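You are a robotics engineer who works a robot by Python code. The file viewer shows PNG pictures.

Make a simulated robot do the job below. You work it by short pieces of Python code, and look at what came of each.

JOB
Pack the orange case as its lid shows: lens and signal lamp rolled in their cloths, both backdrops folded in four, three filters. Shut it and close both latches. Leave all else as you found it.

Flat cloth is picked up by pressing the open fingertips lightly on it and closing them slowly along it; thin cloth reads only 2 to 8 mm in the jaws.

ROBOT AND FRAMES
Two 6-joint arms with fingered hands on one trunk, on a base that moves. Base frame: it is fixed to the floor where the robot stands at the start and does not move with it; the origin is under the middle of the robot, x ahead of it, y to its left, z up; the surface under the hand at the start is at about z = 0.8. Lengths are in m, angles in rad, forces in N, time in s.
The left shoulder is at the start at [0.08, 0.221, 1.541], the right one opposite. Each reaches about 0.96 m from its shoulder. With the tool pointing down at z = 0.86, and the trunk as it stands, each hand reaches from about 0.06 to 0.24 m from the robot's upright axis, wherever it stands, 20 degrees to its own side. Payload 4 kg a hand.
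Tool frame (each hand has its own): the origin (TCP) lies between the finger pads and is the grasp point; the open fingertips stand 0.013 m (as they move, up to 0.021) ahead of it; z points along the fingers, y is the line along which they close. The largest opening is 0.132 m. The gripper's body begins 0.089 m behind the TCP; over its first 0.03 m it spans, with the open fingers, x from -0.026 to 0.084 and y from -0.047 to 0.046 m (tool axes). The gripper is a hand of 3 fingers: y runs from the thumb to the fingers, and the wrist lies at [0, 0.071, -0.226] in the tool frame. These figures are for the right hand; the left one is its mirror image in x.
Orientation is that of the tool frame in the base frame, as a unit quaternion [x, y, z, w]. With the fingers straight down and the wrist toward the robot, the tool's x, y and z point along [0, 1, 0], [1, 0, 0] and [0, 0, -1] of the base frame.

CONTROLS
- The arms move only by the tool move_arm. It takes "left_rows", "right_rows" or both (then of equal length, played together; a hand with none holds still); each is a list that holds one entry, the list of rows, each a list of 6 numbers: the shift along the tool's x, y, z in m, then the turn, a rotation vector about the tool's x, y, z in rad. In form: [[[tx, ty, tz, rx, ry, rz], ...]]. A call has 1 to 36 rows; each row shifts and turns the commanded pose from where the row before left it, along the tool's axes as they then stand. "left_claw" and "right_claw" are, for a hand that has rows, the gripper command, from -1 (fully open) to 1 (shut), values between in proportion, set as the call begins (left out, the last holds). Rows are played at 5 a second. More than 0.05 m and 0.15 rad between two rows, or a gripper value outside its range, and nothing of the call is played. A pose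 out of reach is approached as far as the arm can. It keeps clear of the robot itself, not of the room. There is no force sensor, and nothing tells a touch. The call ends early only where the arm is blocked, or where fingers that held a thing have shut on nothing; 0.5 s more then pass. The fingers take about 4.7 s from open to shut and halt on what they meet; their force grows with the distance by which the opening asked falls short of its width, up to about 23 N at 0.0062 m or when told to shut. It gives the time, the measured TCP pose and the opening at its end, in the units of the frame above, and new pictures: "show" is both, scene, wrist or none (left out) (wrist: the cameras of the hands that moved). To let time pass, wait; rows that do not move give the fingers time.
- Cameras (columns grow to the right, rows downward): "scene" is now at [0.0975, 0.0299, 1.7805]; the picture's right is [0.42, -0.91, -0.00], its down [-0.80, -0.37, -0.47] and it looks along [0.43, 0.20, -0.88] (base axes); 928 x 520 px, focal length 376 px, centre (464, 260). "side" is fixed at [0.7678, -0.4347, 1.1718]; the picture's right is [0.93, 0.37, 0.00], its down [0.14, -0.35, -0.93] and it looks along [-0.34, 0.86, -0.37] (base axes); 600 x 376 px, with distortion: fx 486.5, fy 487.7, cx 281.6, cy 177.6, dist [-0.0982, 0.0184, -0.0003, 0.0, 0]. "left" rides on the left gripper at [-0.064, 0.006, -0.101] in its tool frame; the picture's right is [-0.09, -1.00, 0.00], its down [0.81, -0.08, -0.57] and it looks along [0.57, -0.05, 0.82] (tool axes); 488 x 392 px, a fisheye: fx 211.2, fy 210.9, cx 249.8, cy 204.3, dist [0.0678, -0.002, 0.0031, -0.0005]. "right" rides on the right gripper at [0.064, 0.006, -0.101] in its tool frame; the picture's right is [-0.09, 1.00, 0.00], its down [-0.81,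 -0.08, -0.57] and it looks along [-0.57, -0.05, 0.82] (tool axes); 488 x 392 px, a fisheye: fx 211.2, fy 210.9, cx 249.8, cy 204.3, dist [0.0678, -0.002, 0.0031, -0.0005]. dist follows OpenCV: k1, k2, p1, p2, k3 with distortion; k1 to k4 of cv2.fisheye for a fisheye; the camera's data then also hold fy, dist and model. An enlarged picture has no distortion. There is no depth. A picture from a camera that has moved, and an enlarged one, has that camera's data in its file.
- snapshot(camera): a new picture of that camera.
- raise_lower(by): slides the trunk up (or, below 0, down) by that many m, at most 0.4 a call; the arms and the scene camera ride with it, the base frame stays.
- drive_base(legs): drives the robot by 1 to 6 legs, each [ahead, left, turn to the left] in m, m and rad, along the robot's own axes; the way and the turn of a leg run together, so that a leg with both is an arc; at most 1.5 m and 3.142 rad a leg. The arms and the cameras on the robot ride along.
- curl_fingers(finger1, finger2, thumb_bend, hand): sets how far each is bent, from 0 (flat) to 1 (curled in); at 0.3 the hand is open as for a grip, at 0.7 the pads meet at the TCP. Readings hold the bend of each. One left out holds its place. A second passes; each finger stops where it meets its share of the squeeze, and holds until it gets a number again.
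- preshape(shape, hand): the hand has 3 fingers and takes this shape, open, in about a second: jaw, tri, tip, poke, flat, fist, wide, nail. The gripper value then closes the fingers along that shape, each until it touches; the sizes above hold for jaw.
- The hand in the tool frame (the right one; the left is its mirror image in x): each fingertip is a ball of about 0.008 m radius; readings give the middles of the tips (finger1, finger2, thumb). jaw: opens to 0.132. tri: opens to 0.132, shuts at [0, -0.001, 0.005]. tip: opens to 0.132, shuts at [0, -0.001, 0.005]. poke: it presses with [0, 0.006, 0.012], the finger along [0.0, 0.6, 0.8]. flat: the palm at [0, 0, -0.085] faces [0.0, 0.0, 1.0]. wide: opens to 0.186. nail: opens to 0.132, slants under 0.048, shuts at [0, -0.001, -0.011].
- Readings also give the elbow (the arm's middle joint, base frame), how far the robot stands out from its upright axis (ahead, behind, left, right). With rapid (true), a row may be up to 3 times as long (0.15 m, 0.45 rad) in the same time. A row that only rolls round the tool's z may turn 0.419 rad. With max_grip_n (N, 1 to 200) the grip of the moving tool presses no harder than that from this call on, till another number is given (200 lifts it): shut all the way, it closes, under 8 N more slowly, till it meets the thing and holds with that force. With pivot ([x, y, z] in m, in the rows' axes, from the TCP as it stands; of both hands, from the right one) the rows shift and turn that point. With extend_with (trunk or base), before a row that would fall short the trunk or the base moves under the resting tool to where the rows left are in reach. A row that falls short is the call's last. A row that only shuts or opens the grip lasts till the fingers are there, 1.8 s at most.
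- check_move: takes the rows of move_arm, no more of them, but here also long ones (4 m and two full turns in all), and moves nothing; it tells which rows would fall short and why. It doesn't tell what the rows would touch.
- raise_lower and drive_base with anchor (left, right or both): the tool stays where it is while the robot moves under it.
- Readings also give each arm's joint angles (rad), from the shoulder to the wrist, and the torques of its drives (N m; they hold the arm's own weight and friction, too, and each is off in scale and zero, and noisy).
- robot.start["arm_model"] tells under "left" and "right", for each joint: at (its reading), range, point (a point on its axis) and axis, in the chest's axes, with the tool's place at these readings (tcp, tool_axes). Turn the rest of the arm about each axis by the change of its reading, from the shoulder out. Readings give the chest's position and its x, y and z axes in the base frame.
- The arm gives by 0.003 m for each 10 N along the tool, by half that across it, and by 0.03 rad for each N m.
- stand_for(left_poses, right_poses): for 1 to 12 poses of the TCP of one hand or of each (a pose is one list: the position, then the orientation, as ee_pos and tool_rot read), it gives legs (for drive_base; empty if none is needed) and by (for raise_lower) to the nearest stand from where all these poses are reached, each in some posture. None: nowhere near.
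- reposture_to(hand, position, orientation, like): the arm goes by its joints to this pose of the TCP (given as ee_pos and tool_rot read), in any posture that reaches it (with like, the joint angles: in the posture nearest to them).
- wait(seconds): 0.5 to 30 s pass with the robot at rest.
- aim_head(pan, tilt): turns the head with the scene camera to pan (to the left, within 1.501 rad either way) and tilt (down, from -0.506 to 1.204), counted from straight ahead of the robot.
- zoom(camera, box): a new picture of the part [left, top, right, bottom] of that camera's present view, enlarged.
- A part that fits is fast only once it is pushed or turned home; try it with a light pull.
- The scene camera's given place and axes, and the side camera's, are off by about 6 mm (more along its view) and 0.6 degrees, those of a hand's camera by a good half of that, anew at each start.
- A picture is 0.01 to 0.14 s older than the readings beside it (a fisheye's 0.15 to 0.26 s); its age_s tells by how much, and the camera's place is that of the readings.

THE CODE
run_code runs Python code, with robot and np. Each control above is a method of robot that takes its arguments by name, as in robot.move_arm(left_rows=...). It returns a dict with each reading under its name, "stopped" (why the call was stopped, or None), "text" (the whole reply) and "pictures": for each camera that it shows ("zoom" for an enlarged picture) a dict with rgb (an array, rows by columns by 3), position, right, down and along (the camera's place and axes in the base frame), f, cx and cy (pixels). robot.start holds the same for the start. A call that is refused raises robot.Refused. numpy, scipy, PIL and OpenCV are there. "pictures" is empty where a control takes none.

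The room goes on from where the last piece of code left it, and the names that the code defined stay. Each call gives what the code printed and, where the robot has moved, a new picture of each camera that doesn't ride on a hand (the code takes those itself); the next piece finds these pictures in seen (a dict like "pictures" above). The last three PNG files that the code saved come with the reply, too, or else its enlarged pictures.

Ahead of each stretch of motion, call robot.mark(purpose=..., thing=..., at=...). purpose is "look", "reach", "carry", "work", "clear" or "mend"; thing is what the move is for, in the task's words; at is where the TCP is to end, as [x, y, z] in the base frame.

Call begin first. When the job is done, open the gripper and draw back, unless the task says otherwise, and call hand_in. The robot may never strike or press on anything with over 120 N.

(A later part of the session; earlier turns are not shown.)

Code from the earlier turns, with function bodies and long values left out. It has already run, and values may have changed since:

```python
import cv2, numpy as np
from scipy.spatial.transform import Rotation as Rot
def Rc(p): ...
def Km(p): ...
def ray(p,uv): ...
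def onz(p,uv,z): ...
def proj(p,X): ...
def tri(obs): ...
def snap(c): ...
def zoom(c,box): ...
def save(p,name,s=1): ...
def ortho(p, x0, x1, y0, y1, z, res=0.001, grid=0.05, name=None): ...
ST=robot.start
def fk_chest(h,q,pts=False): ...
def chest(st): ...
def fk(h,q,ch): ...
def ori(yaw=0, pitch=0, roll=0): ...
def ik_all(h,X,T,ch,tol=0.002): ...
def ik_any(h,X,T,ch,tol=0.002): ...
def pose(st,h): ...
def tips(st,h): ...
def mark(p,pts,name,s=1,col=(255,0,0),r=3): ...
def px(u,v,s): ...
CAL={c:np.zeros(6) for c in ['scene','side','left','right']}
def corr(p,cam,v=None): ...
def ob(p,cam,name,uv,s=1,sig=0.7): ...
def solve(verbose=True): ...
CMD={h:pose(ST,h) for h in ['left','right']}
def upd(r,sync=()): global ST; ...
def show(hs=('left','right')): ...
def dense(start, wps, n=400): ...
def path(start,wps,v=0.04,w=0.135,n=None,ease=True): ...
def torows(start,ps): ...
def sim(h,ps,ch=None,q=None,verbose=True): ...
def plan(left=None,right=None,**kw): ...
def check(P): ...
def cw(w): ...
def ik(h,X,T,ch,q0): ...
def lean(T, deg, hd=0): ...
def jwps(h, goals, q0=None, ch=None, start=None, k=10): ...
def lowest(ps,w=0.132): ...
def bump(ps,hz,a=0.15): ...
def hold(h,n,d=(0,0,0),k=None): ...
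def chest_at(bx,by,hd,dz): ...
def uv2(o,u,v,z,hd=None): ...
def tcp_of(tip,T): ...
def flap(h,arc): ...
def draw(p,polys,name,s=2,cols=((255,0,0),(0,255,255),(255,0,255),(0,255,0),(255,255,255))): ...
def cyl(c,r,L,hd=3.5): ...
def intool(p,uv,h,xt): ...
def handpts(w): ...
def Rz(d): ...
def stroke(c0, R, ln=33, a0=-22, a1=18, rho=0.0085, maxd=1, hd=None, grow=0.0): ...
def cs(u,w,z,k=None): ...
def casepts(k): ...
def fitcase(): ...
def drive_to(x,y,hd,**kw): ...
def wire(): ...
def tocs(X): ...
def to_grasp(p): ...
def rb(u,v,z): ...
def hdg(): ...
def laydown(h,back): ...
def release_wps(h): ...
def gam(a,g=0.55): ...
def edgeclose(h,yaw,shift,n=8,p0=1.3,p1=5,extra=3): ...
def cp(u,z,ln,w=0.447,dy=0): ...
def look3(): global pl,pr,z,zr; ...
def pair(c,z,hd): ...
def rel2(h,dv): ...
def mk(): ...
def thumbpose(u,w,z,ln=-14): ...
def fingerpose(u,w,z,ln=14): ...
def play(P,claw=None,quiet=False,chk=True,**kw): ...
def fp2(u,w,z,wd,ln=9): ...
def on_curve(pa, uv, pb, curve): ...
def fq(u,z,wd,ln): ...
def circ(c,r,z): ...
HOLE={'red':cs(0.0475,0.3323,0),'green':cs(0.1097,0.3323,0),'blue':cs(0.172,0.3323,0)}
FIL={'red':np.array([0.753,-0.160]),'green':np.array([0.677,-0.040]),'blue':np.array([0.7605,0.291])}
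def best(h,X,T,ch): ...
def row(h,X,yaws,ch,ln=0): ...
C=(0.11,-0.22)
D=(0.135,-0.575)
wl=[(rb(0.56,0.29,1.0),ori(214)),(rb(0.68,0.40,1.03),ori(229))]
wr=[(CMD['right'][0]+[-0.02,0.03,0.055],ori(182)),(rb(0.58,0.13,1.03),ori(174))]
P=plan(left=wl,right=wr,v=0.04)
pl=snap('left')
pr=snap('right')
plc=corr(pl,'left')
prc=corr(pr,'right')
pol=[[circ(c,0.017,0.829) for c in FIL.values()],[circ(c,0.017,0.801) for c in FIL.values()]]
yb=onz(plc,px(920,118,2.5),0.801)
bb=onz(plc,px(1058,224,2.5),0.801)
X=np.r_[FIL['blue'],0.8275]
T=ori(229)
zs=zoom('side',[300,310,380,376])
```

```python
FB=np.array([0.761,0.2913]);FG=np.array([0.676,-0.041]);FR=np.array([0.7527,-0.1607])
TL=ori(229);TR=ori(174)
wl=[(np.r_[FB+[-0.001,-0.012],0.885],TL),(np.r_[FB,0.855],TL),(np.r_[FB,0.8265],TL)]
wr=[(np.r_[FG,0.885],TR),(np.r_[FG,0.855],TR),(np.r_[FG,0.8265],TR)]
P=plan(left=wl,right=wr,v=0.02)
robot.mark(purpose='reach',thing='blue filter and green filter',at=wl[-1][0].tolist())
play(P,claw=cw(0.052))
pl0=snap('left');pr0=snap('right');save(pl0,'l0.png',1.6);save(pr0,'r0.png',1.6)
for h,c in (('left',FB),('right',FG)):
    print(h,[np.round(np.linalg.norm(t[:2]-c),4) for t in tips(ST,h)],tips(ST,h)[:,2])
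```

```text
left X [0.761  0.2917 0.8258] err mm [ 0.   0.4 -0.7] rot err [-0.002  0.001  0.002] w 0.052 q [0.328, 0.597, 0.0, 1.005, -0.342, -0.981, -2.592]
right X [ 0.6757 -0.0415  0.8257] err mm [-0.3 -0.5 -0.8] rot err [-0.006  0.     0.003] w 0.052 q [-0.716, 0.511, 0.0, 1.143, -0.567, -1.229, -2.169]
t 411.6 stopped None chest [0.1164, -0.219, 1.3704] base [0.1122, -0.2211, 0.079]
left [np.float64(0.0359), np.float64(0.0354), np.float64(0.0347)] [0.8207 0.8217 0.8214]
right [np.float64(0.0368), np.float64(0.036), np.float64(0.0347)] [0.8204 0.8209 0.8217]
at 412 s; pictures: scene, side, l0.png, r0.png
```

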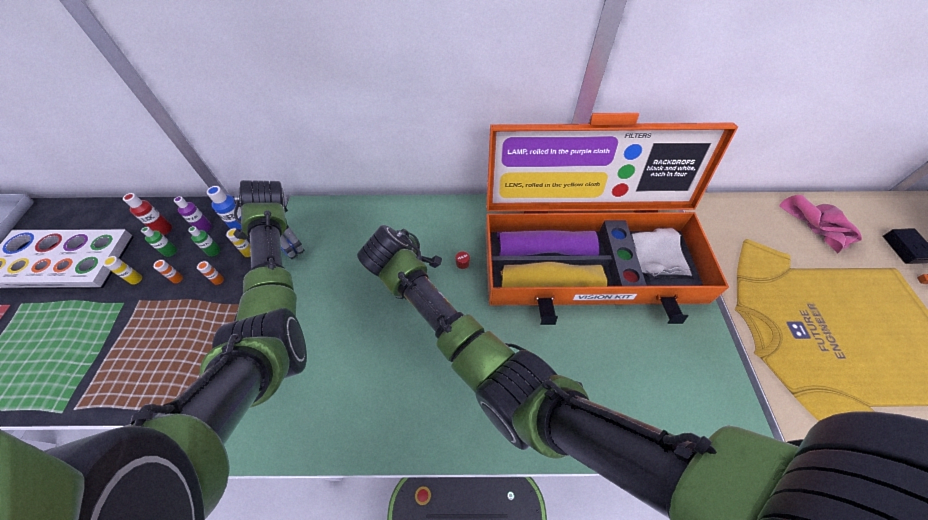

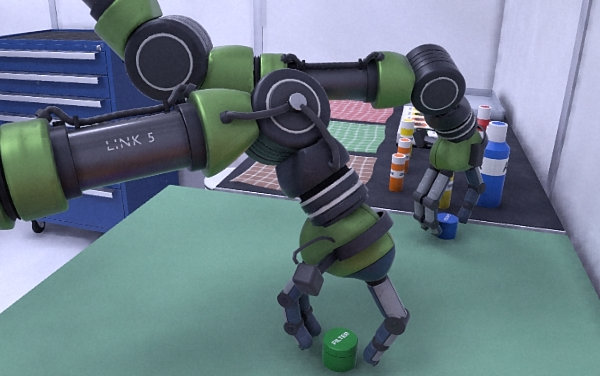

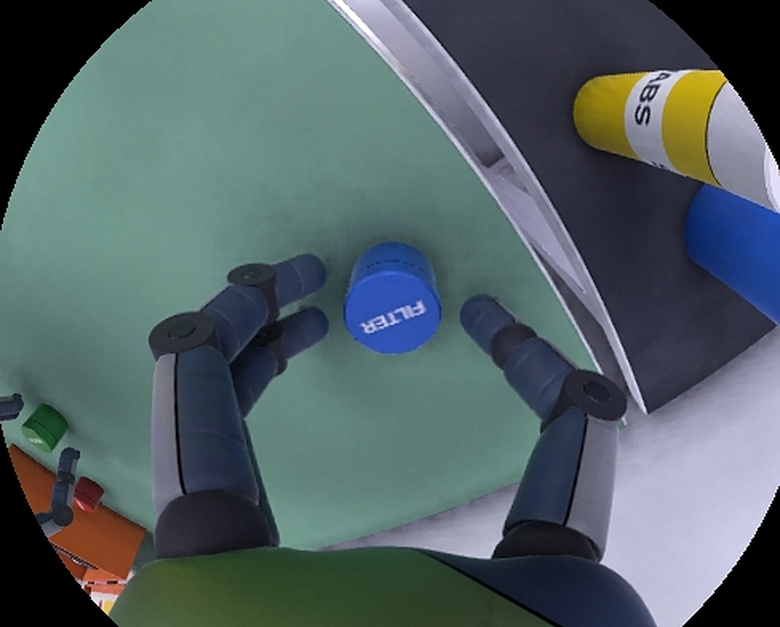

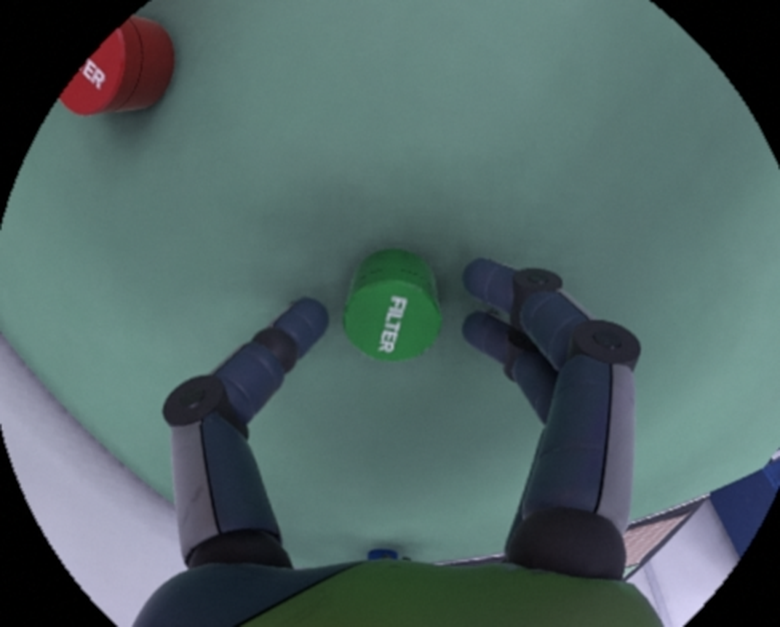

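```python
import inspect
show()
```

```text
left X [0.761  0.2917 0.8258] err mm [ 0.   0.4 -0.7] rot err [-0.002  0.001  0.002] w 0.052 q [0.328, 0.597, 0.0, 1.005, -0.342, -0.981, -2.592]
right X [ 0.6757 -0.0415  0.8257] err mm [-0.3 -0.5 -0.8] rot err [-0.006  0.     0.003] w 0.052 q [-0.716, 0.511, 0.0, 1.143, -0.567, -1.229, -2.169]
t 411.6 stopped None chest [0.1164, -0.219, 1.3704] base [0.1122, -0.2211, 0.079]
at 412 s; pictures: none, as the robot has not moved
```

```python
pl=snap('left');pr=snap('right');ps=snap('scene')
save(np.hstack([gam(pl['rgb'],0.8),gam(pr['rgb'],0.8)]),'a.png',1.6)
save(ps,'b.png',1.6)
save(snap('side'),'c.png',2)
print(HOLE,FIL,FB,FG,FR,C,D)
```

```text
{'red': array([ 0.7142, -0.5611,  0.    ]), 'green': array([ 0.7761, -0.5558,  0.    ]), 'blue': array([ 0.8382, -0.5505,  0.    ])} {'red': array([ 0.753, -0.16 ]), 'green': array([ 0.677, -0.04 ]), 'blue': array([0.7605, 0.291 ])} [0.761  0.2913] [ 0.676 -0.041] [ 0.7527 -0.1607] (0.11, -0.22) (0.135, -0.575)
at 412 s; pictures: a.png, b.png, c.png
```

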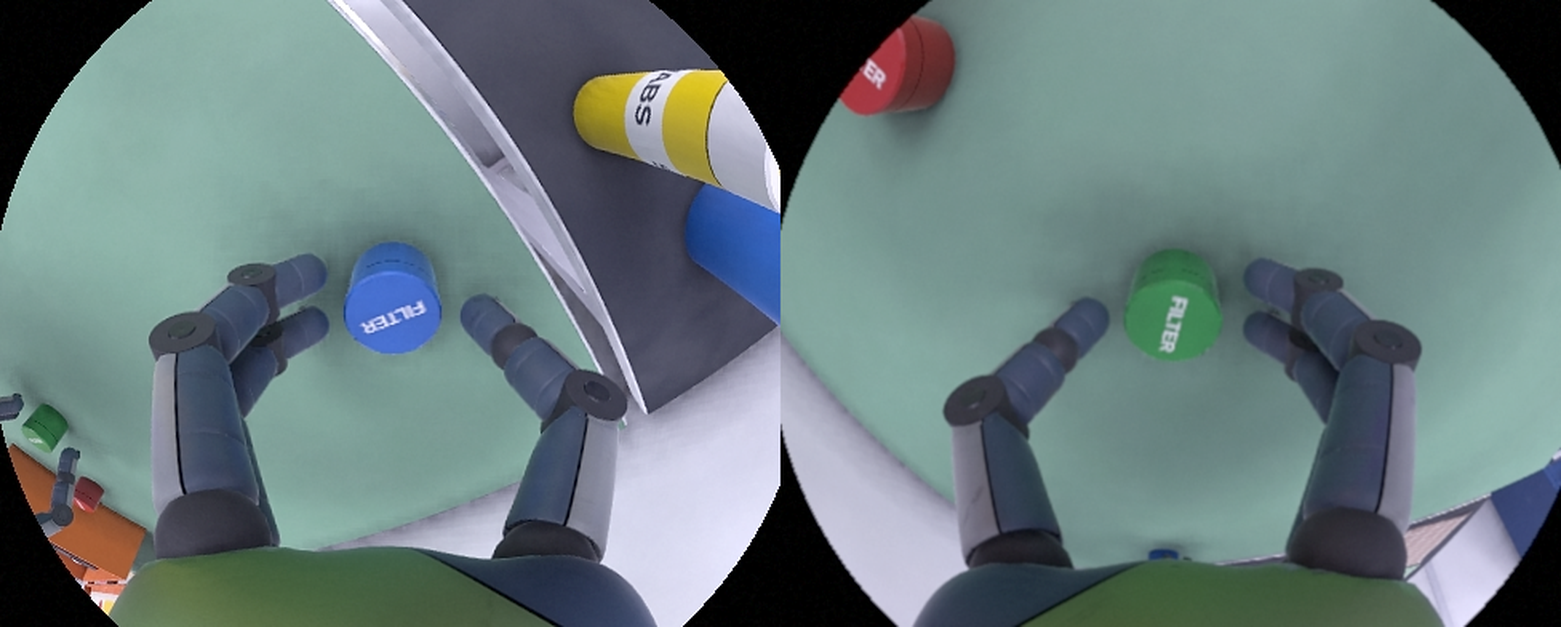

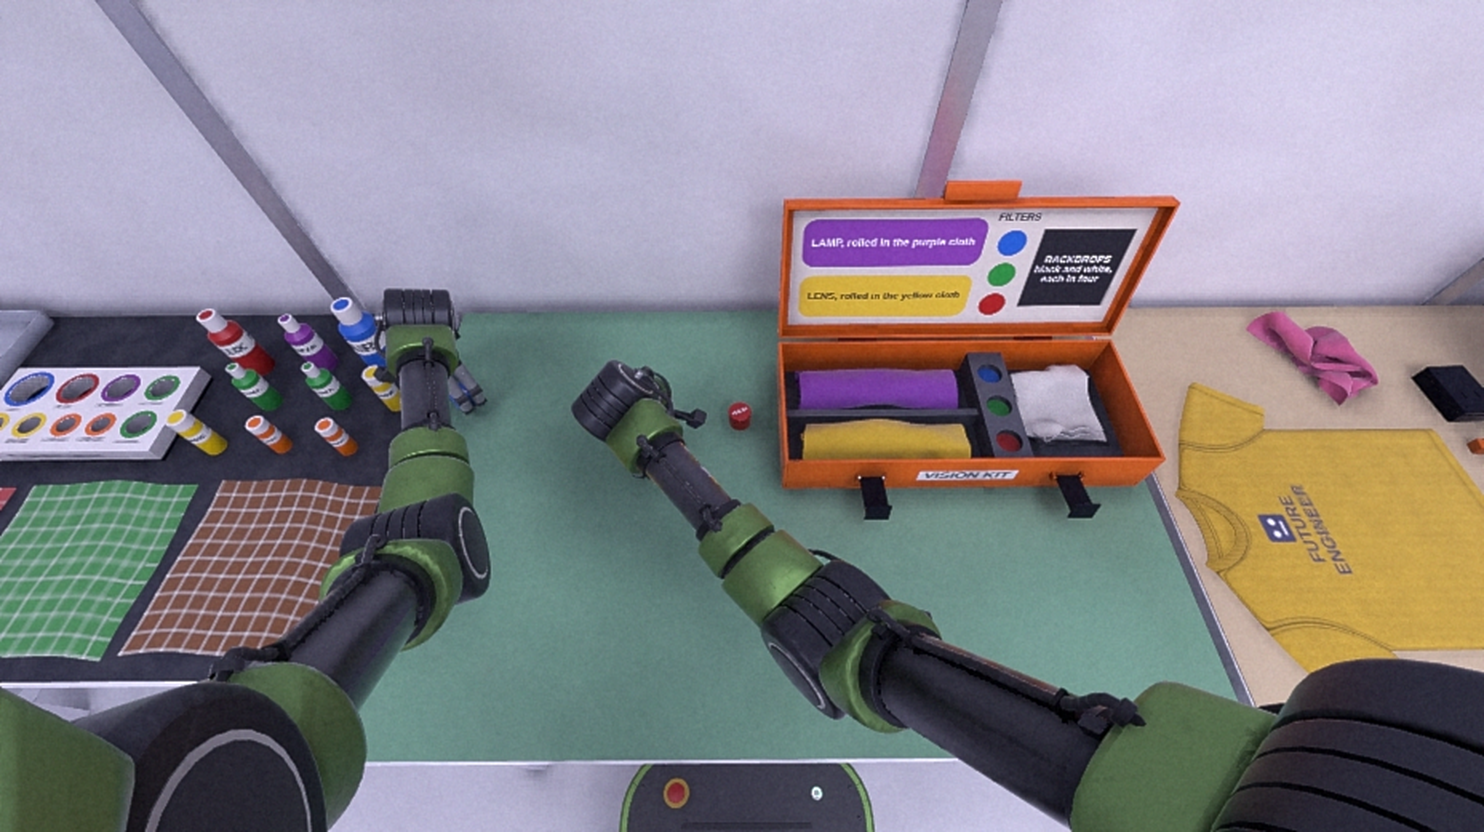

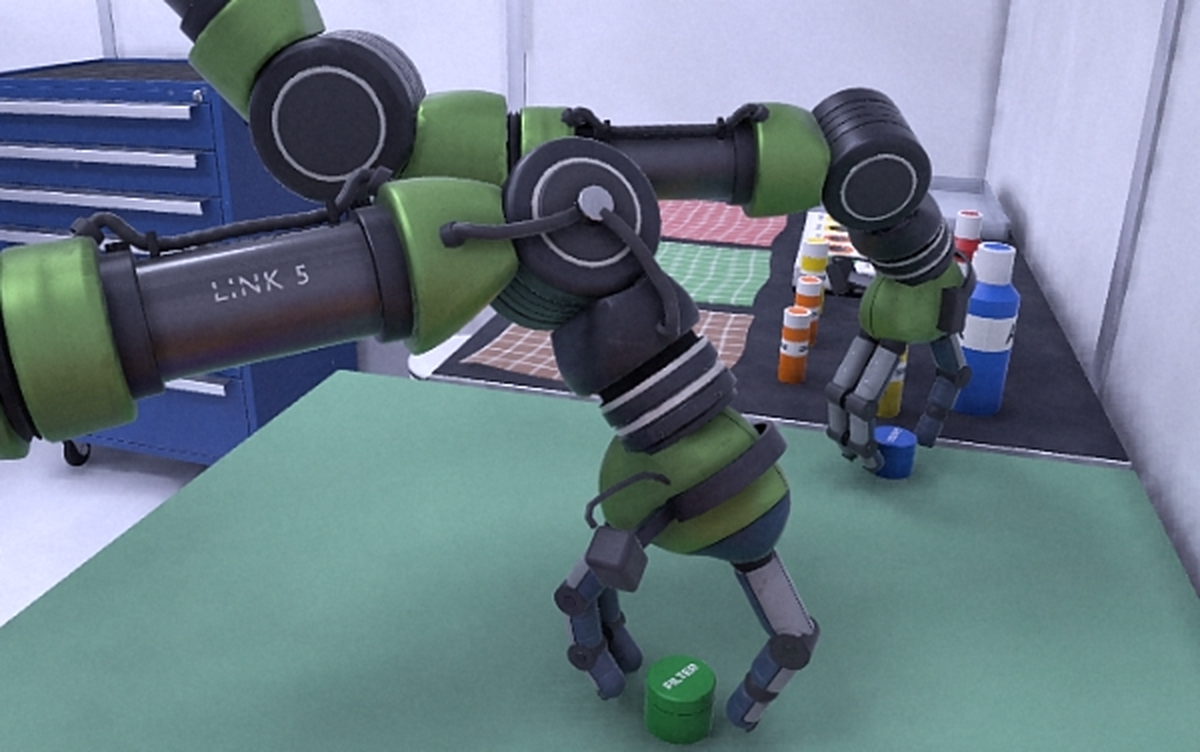

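```python
robot.mark(purpose='reach',thing='blue and green filters',at=[0.761,0.2913,0.826])
P={'left':hold('left',5),'right':hold('right',5)}
r=play(P,claw={'left':cw(0.018),'right':cw(0.018)},max_grip_n=10)
print(ST['left_fingertips'],ST['right_fingertips'])
pl=snap('left');pr=snap('right')
save(np.hstack([gam(pl['rgb'],0.8),gam(pr['rgb'],0.8)]),'a.png',1.6)
```

```text
left X [0.7612 0.2925 0.8256] err mm [ 0.2  1.2 -0.9] rot err [-0.002  0.001  0.001] w 0.0304 q [0.33, 0.599, 0.0, 1.002, -0.34, -0.977, -2.594]
right X [ 0.6757 -0.0415  0.8257] err mm [-0.3 -0.5 -0.8] rot err [-0.006  0.     0.003] w 0.0296 q [-0.716, 0.511, 0.0, 1.143, -0.567, -1.229, -2.169]
t 413.4 stopped None chest [0.1164, -0.219, 1.3704] base [0.1122, -0.2211, 0.079]
[[-0.012, 0.0227, 0.0053], [0.0112, 0.0235, 0.0056], [-0.0005, -0.0214, 0.0033]] [[0.0122, 0.0231, 0.0053], [-0.0116, 0.0235, 0.0058], [-0.0005, -0.0222, 0.003]]
at 413 s; pictures: scene, side, a.png
```

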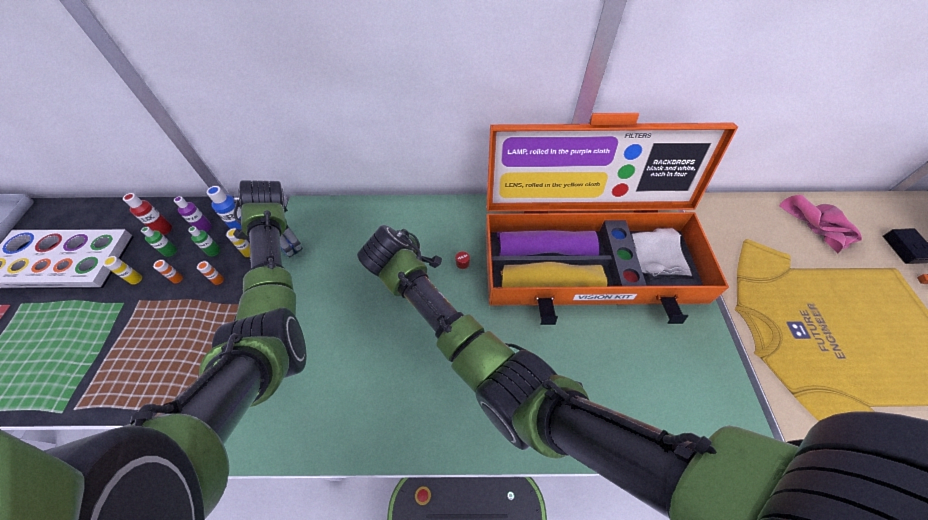

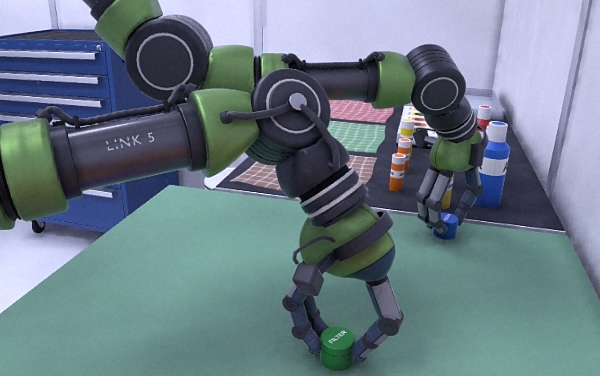

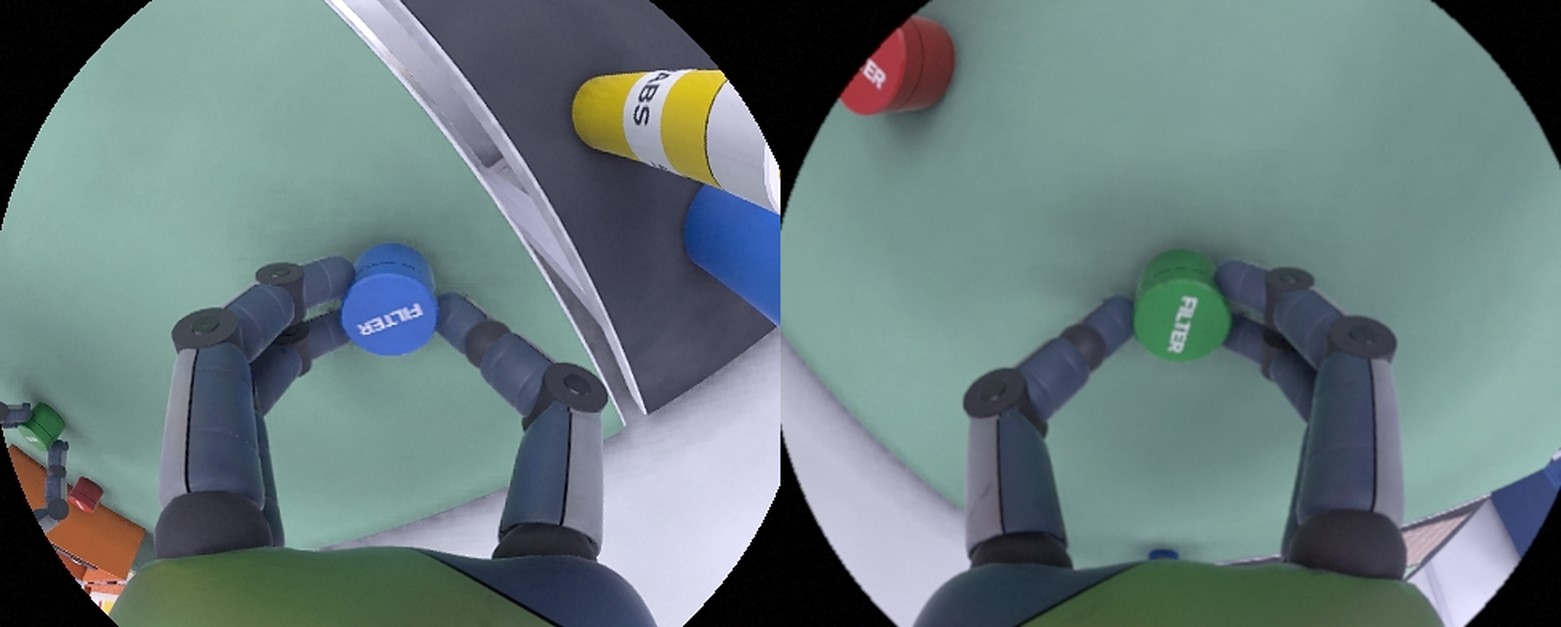

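```python
def rel(X,T,frm,to):
    # pose X,T given with base at frm -> same robot-relative pose with base at 'to'
    R=Rot.from_euler('z',to[2]-frm[2]).as_matrix()
    return (np.array([to[0],to[1],0])+R@(np.array(X)-[frm[0],frm[1],0]),R@T)
Dp=(0.135,-0.575,np.radians(4.8));Cp=tuple(ST['robot x, y, heading'])
chD=chest_at(0.135,-0.575,4.8,-0.17)
print('L pre',row('left',(0.76,-0.47,0.98),[205,215,225,235],chD))
print('R pre',row('right',(0.72,-0.76,0.98),[135,145,155,165,175],chD))
for z in (0.95,0.9,0.87):
    print(z,'blue',row('left',(*HOLE['blue'][:2],z),[195,205,215,225,235,245],chD))
    print(z,'green',row('right',(*HOLE['green'][:2],z),[135,145,155,165,175,185],chD))
    print(z,'red L',row('left',(*HOLE['red'][:2],z),[185,205,225,235,245,255,265],chD))
    print(z,'red R',row('right',(*HOLE['red'][:2],z),[105,115,125,135,145,165,185],chD))
Lp=rel((0.76,-0.47,0.98),ori(222),Dp,Cp);Rp=rel((0.72,-0.76,0.98),ori(155),Dp,Cp)
print(Lp[0],Rp[0])
XL,TL=CMD['left'];XR,TR=CMD['right']
P=plan(left=[(XL+[0,0,0.04],TL),(XL+[-0.005,-0.04,0.11],TL),Lp],right=[(XR+[0,0,0.04],TR),(XR+[0,-0.04,0.12],TR),(np.array([0.69,-0.2,0.98]),ori(165)),Rp])
check(P)
```

```text
L pre  205:(1.62 -1.56 -2.54) 215:(1.59 -1.62 -2.39) 225:(1.54 -1.70 -2.24) 235:(1.49 -1.78 -2.10)
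R pre  135:(1.91 -1.75 -2.42) 145:(1.95 -1.69 -2.56) 155:(1.97 -1.63 -2.70) 165:(1.99 -1.59 -2.85) 175:(2.00 -1.57 -3.00)
0.95 blue  195:(1.13 -1.28 -2.52) 205:(1.09 -1.34 -2.34) 215:(1.02 -1.41 -2.16) 225:(0.95 -1.48 -2.00) 235:(0.85 -1.56 -1.83) 245:(0.74 -1.63 -1.66)
0.95 green  135:(1.37 -1.71 -2.02) 145:(1.42 -1.62 -2.16) 155:(1.47 -1.55 -2.32) 165:(1.51 -1.48 -2.47) 175:(1.54 -1.42 -2.64) 185:(1.57 -1.38 -2.81)
0.95 red L  185:(1.68 -1.46 -2.68) 205:(1.62 -1.59 -2.36) 225:(1.52 -1.75 -2.07) 235:(1.47 -1.84 -1.93) 245:(1.42 -1.93 -1.79) 255:---  265:--- 
0.95 red R  105:---  115:(1.51 -2.00 -1.77) 125:(1.56 -1.90 -1.91) 135:(1.61 -1.81 -2.04) 145:(1.66 -1.73 -2.18) 165:(1.74 -1.58 -2.47) 185:(1.79 -1.47 -2.79)
0.9 blue  195:(1.02 -1.16 -2.46) 205:(0.97 -1.23 -2.27) 215:(0.90 -1.30 -2.09) 225:(0.81 -1.37 -1.91) 235:(0.69 -1.44 -1.73) 245:(0.53 -1.49 -1.55)
0.9 green  135:(1.27 -1.61 -1.94) 145:(1.33 -1.52 -2.09) 155:(1.38 -1.44 -2.25) 165:(1.42 -1.36 -2.42) 175:(1.45 -1.30 -2.59) 185:(1.48 -1.26 -2.78)
0.9 red L  185:(1.59 -1.34 -2.63) 205:(1.53 -1.48 -2.29) 225:(1.44 -1.65 -1.99) 235:(1.38 -1.74 -1.84) 245:(1.32 -1.83 -1.70) 255:(1.26 -1.92 -1.55) 265:--- 
0.9 red R  105:(1.37 -2.00 -1.53) 115:(1.42 -1.90 -1.68) 125:(1.47 -1.81 -1.82) 135:(1.53 -1.71 -1.96) 145:(1.57 -1.62 -2.10) 165:(1.65 -1.46 -2.41) 185:(1.70 -1.34 -2.76)
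0.87 blue  195:(0.94 -1.08 -2.42) 205:(0.88 -1.15 -2.22) 215:(0.80 -1.22 -2.03) 225:(0.69 -1.29 -1.85) 235:(0.54 -1.35 -1.66) 245:--- 
0.87 green  135:(1.20 -1.55 -1.89) 145:(1.26 -1.46 -2.04) 155:(1.31 -1.37 -2.21) 165:(1.36 -1.29 -2.38) 175:(1.39 -1.23 -2.56) 185:(1.41 -1.18 -2.76)
0.87 red L  185:(1.53 -1.27 -2.60) 205:(1.47 -1.41 -2.25) 225:(1.37 -1.58 -1.94) 235:(1.31 -1.68 -1.79) 245:(1.25 -1.77 -1.64) 255:(1.19 -1.86 -1.50) 265:(1.13 -1.95 -1.35)
0.87 red R  105:(1.30 -1.94 -1.48) 115:(1.35 -1.84 -1.62) 125:(1.41 -1.75 -1.76) 135:(1.46 -1.65 -1.91) 145:(1.51 -1.56 -2.06) 165:(1.59 -1.39 -2.37) 185:(1.64 -1.26 -2.73)
[ 0.7377 -0.1191  0.98  ] [ 0.6963 -0.4089  0.98  ]
left 14 rows; max err 0.0000 at 8 
 qmin [-0.4   0.48  0.    1.04 -0.6  -1.68 -2.66] qmax [ 0.33  0.61  0.    1.64 -0.32 -1.02 -2.28] 
 qend [-0.4   0.54  0.    1.56 -0.6  -1.68 -2.28] lowest elbow [0.38 0.   1.06]
right 14 rows; max err 0.0000 at 12 
 qmin [-0.71  0.27  0.    1.17 -0.55 -1.65 -2.71] qmax [-0.05  0.53  0.    1.98 -0.36 -1.26 -2.19] 
 qend [-0.05  0.27  0.    1.98 -0.36 -1.63 -2.71] lowest elbow [ 0.35 -0.42  1.02]
every row is in reach
left fingertips at the last pose, as now bent (base frame): [[0.712, -0.125, 0.974], [0.728, -0.143, 0.974], [0.754, -0.104, 0.976]]
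right fingertips at the last pose, as now bent (base frame): [[0.671, -0.41, 0.974], [0.681, -0.388, 0.974], [0.716, -0.418, 0.975]]
at 413 s; pictures: scene, side
```

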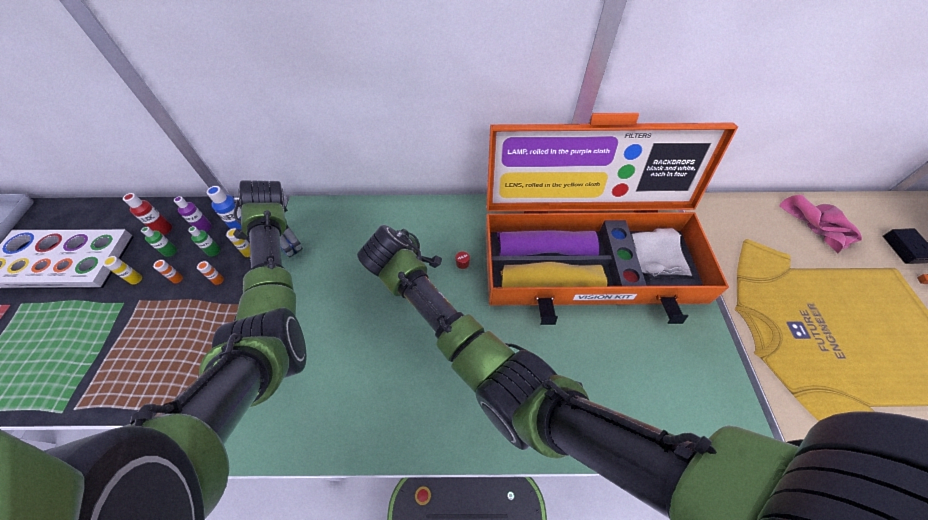

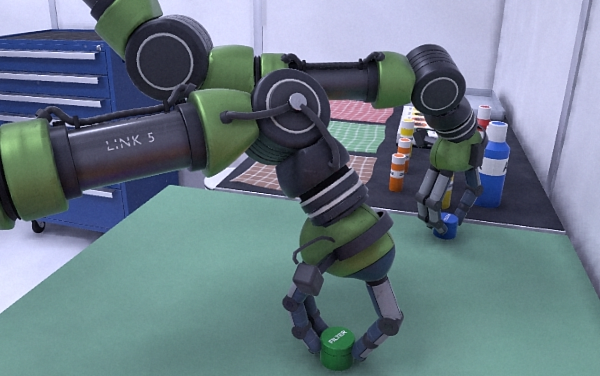

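```python
robot.mark(purpose='carry',thing='blue and green filters',at=[0.838,-0.5505,0.87])
P=plan(left=[(XL+[0,0,0.04],TL),(XL+[-0.005,-0.04,0.11],TL),Lp],right=[(XR+[0,0,0.04],TR),(XR+[0,-0.04,0.12],TR),(np.array([0.69,-0.2,0.98]),ori(165)),Rp],v=0.032)
r=play(P)
pl=snap('left');pr=snap('right')
save(np.hstack([gam(pl['rgb'],0.8),gam(pr['rgb'],0.8)]),'a.png',1.6)
```

```text
left X [ 0.738  -0.1183  0.9789] err mm [ 0.3  0.8 -1.1] rot err [ 0.002  0.004 -0.002] w 0.0304 q [-0.403, 0.527, 0.0, 1.574, -0.597, -1.684, -2.29]
right X [ 0.6966 -0.4083  0.9793] err mm [ 0.3  0.6 -0.7] rot err [-0.004  0.002  0.004] w 0.0292 q [-0.059, 0.267, 0.0, 1.991, -0.363, -1.639, -2.709]
t 418.0 stopped None chest [0.1163, -0.2216, 1.3704] base [0.1122, -0.2211, 0.078]
at 418 s; pictures: scene, side, a.png
```

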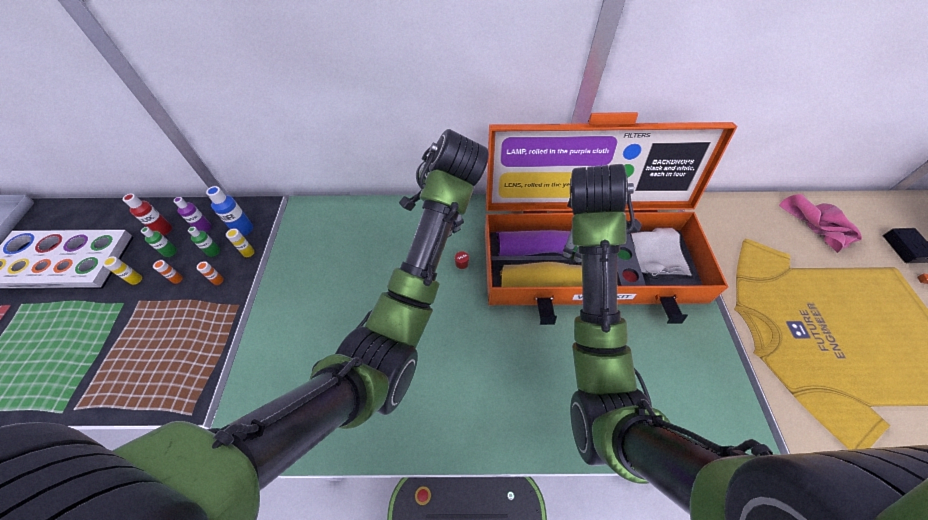

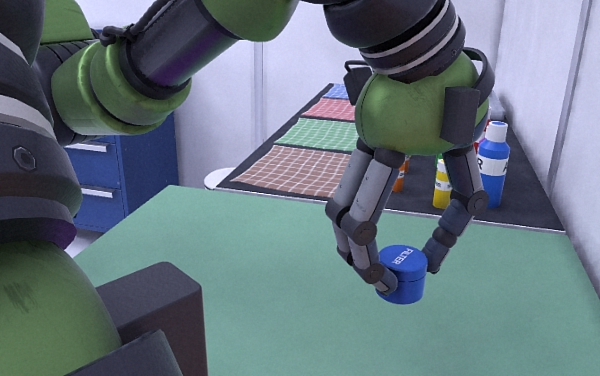

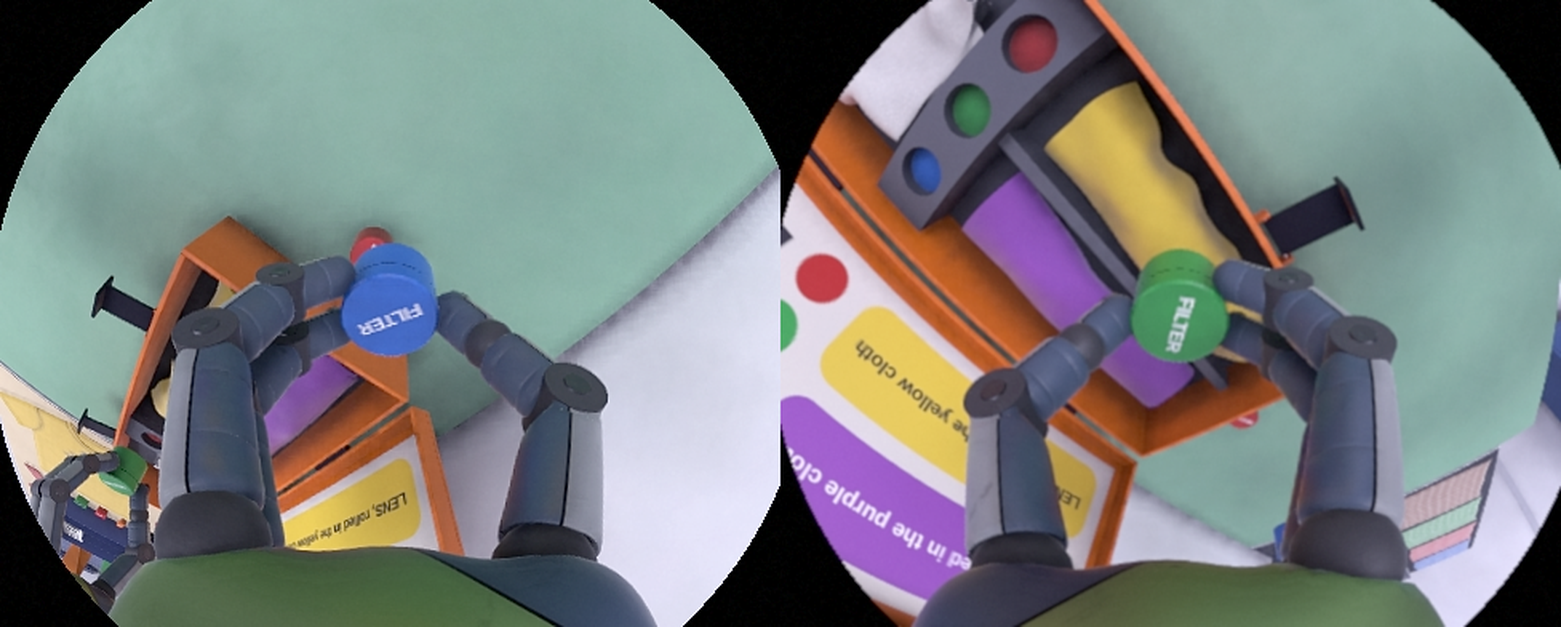

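```python
KEEP={'C_l':pl,'C_r':pr,'C_s':snap('scene'),'C_side':snap('side')}
r=drive_to(0.135,-0.575,4.8)
pl=snap('left');pr=snap('right');KEEP.update(D_l=pl,D_r=pr,D_s=snap('scene'))
save(np.hstack([gam(pl['rgb'],0.8),gam(pr['rgb'],0.8)]),'a.png',1.6)
```

```text
left X [ 0.761  -0.4656  0.9789] err mm [0. 0. 0.] rot err [0. 0. 0.] w 0.0296 q [-0.401, 0.527, 0.0, 1.576, -0.597, -1.684, -2.292]
right X [ 0.7226 -0.7558  0.9797] err mm [0. 0. 0.] rot err [0. 0. 0.] w 0.0292 q [-0.058, 0.269, 0.0, 1.99, -0.356, -1.641, -2.707]
t 420.5 stopped None chest [0.1404, -0.5749, 1.3704] base [0.1357, -0.578, 0.089]
at 421 s; pictures: scene, side, a.png
```

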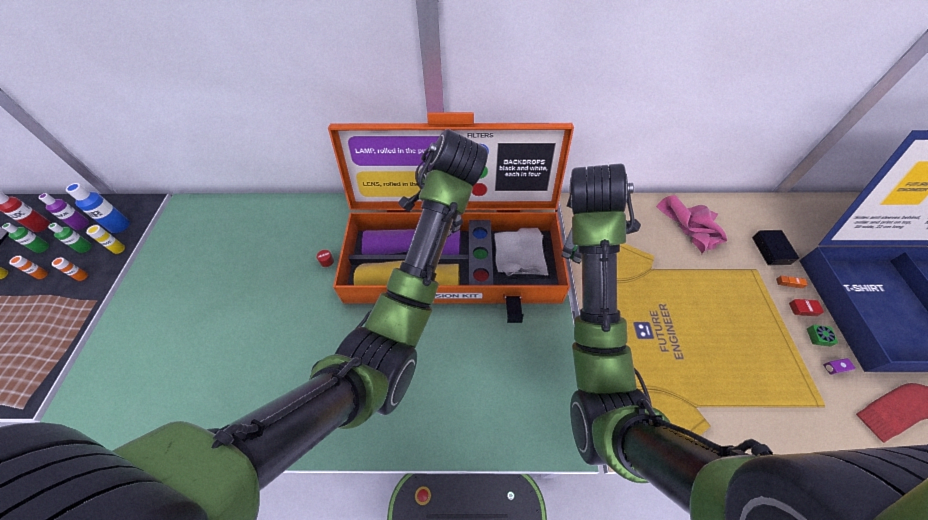

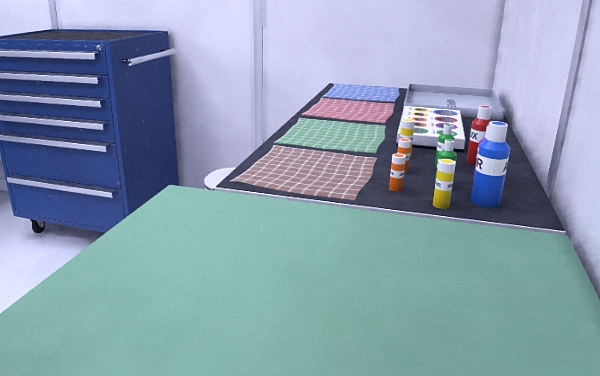

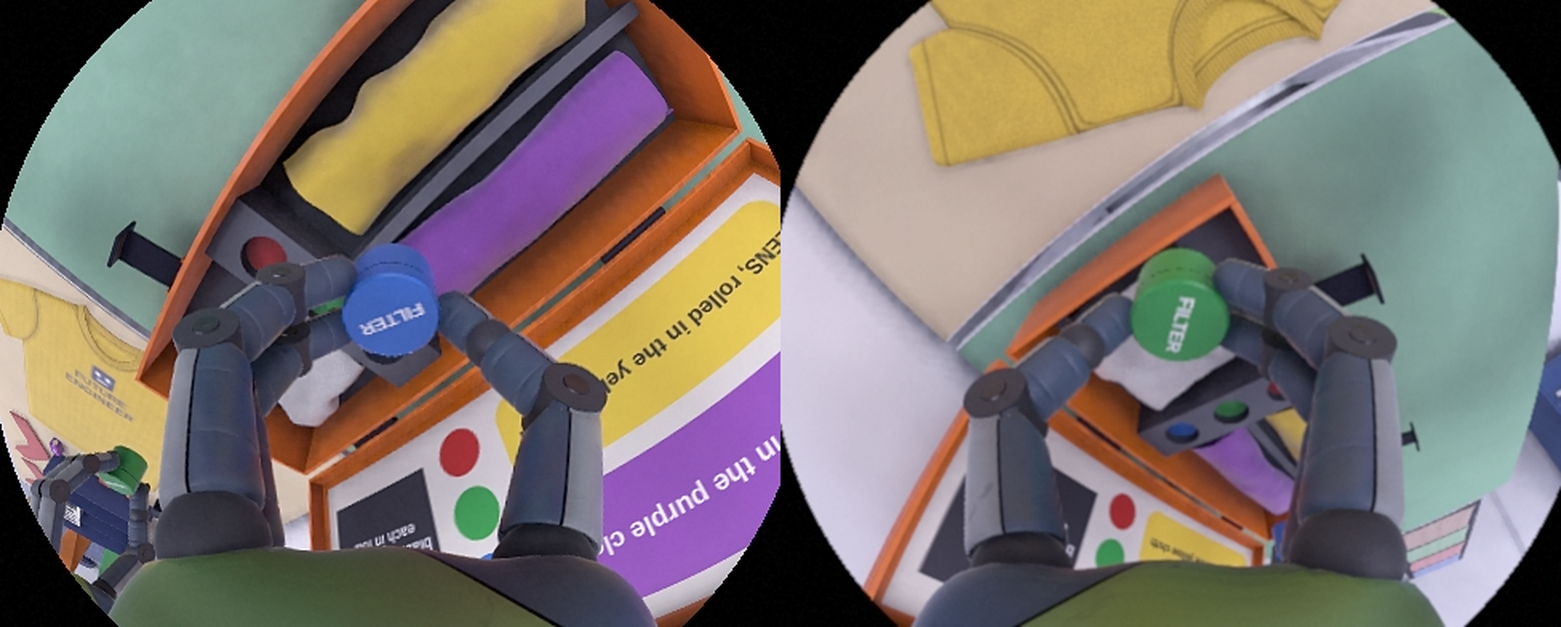

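```python
z=zoom('scene',(440,205,540,305));KEEP['D_holes']=z
print(z['rgb'].shape)
polys=[[circ(HOLE[k],0.0195,0.8554) for k in HOLE]]
zz=dict(z);zz['rgb']=gam(z['rgb'],0.7)
draw(zz,polys,'a.png',s=1.5)
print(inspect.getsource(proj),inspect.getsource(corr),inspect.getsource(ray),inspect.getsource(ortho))
print(z.keys())
```

```text
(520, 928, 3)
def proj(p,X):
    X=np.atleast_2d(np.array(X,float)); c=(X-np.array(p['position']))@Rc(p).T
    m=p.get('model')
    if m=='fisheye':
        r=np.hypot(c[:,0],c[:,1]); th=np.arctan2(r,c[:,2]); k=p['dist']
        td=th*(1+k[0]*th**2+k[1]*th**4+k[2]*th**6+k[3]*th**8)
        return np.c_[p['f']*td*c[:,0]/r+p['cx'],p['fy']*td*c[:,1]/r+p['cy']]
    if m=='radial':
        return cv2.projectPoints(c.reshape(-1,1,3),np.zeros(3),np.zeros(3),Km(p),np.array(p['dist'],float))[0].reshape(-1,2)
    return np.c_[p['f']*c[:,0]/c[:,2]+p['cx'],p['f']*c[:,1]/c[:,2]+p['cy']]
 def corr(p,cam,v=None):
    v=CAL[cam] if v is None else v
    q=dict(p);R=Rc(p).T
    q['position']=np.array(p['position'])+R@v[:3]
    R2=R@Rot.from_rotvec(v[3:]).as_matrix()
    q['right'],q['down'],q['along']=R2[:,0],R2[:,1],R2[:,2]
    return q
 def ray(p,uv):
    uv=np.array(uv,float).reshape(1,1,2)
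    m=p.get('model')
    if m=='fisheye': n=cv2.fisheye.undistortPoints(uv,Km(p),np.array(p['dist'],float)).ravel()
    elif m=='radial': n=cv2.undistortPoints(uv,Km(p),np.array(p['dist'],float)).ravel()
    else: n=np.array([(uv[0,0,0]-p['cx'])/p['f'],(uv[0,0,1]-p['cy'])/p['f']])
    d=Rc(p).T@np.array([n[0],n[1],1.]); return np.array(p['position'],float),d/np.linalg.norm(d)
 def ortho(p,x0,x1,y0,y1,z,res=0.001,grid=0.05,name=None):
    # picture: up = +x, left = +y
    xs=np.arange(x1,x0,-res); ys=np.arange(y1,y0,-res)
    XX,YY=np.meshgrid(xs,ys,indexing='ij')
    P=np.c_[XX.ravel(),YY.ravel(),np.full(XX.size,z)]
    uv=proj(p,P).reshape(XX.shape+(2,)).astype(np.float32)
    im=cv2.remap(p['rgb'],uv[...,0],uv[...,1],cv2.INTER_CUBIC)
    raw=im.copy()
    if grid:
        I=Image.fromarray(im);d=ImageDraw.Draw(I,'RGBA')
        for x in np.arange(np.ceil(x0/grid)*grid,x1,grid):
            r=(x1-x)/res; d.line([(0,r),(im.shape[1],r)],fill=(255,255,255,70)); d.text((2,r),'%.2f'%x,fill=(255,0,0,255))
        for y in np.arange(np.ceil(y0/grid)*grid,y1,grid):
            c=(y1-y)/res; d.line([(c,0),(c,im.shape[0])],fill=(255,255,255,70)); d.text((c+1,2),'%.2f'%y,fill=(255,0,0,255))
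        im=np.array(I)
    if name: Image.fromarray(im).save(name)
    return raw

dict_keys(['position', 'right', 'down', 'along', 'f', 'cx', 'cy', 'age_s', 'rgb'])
at 421 s; pictures: a.png
```

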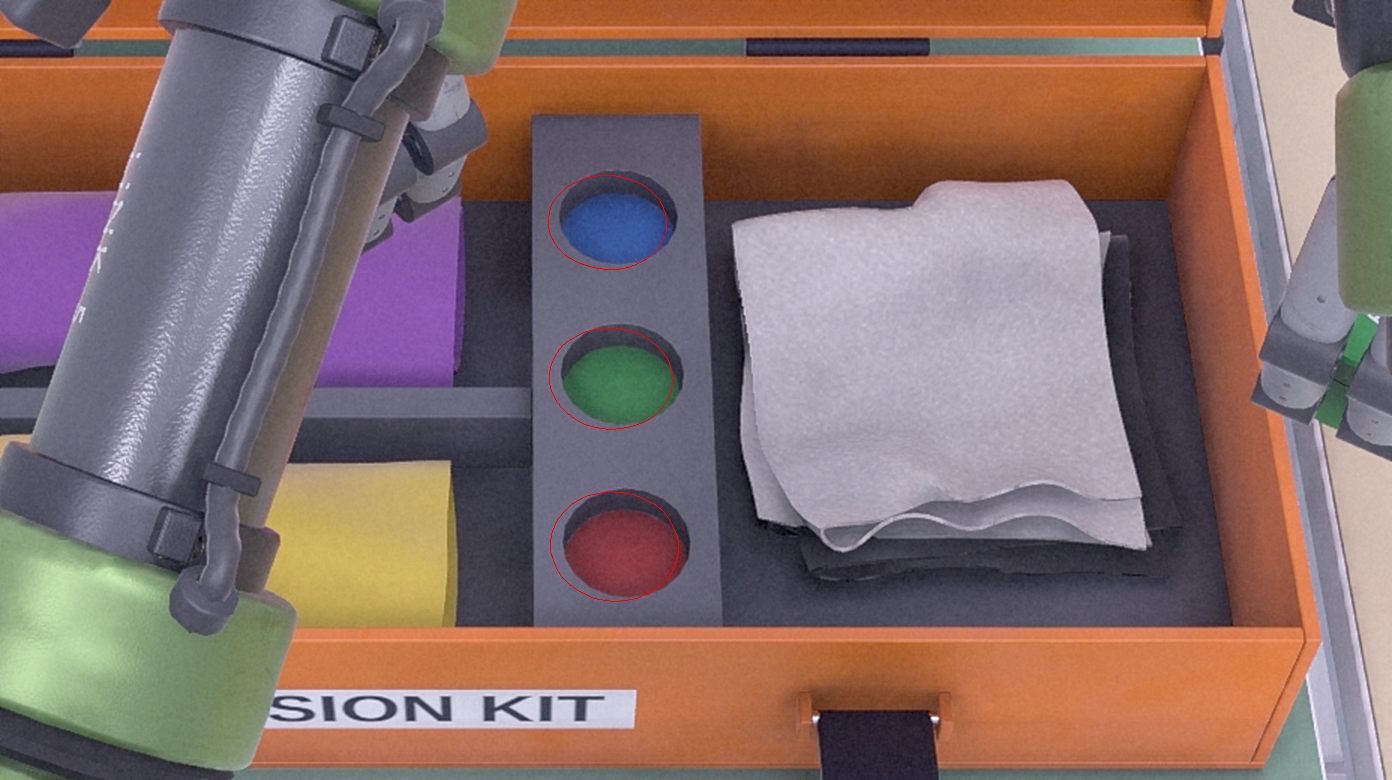

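```python
print(CAL)
zc=corr(z,'scene')
for k,uv in dict(blue=(618,218),green=(623,374),red=(627,543)).items():
    X=onz(zc,px(*uv,1.5),0.8554);print(k,X,tocs(X))
polys=[[circ(HOLE[k],0.0195,0.8554) for k in HOLE]]
def hz(cam,box,polys,name,g=0.6,s=1.3):
    z=zoom(cam,box);z=corr(z,cam) if cam in CAL else z
    zz=dict(z);zz['rgb']=gam(z['rgb'],g);draw(zz,polys,name,s=s);return z
zl=hz('left',(110,110,290,260),polys,'a.png',s=2)
zr=hz('right',(205,215,335,300),polys,'b.png',s=2)
print(zl['rgb'].shape)
```

```text
{'scene': array([ 0.0001, -0.    ,  0.0056, -0.002 , -0.0056,  0.0043]), 'side': array([-0.0026, -0.0007, -0.0005, -0.0046,  0.0054, -0.0018]), 'left': array([ 0.002 ,  0.0006, -0.0068,  0.003 ,  0.0001,  0.001 ]), 'right': array([ 0.0029, -0.0017, -0.0065, -0.001 , -0.0036, -0.0036])}
blue [ 0.8366 -0.5489  0.8554] [0.1705 0.3306 0.8554]
green [ 0.775  -0.5545  0.8554] [0.1087 0.3309 0.8554]
red [ 0.7131 -0.5597  0.8554] [0.0465 0.3308 0.8554]
(488, 488, 3)
at 421 s; pictures: a.png, b.png
```

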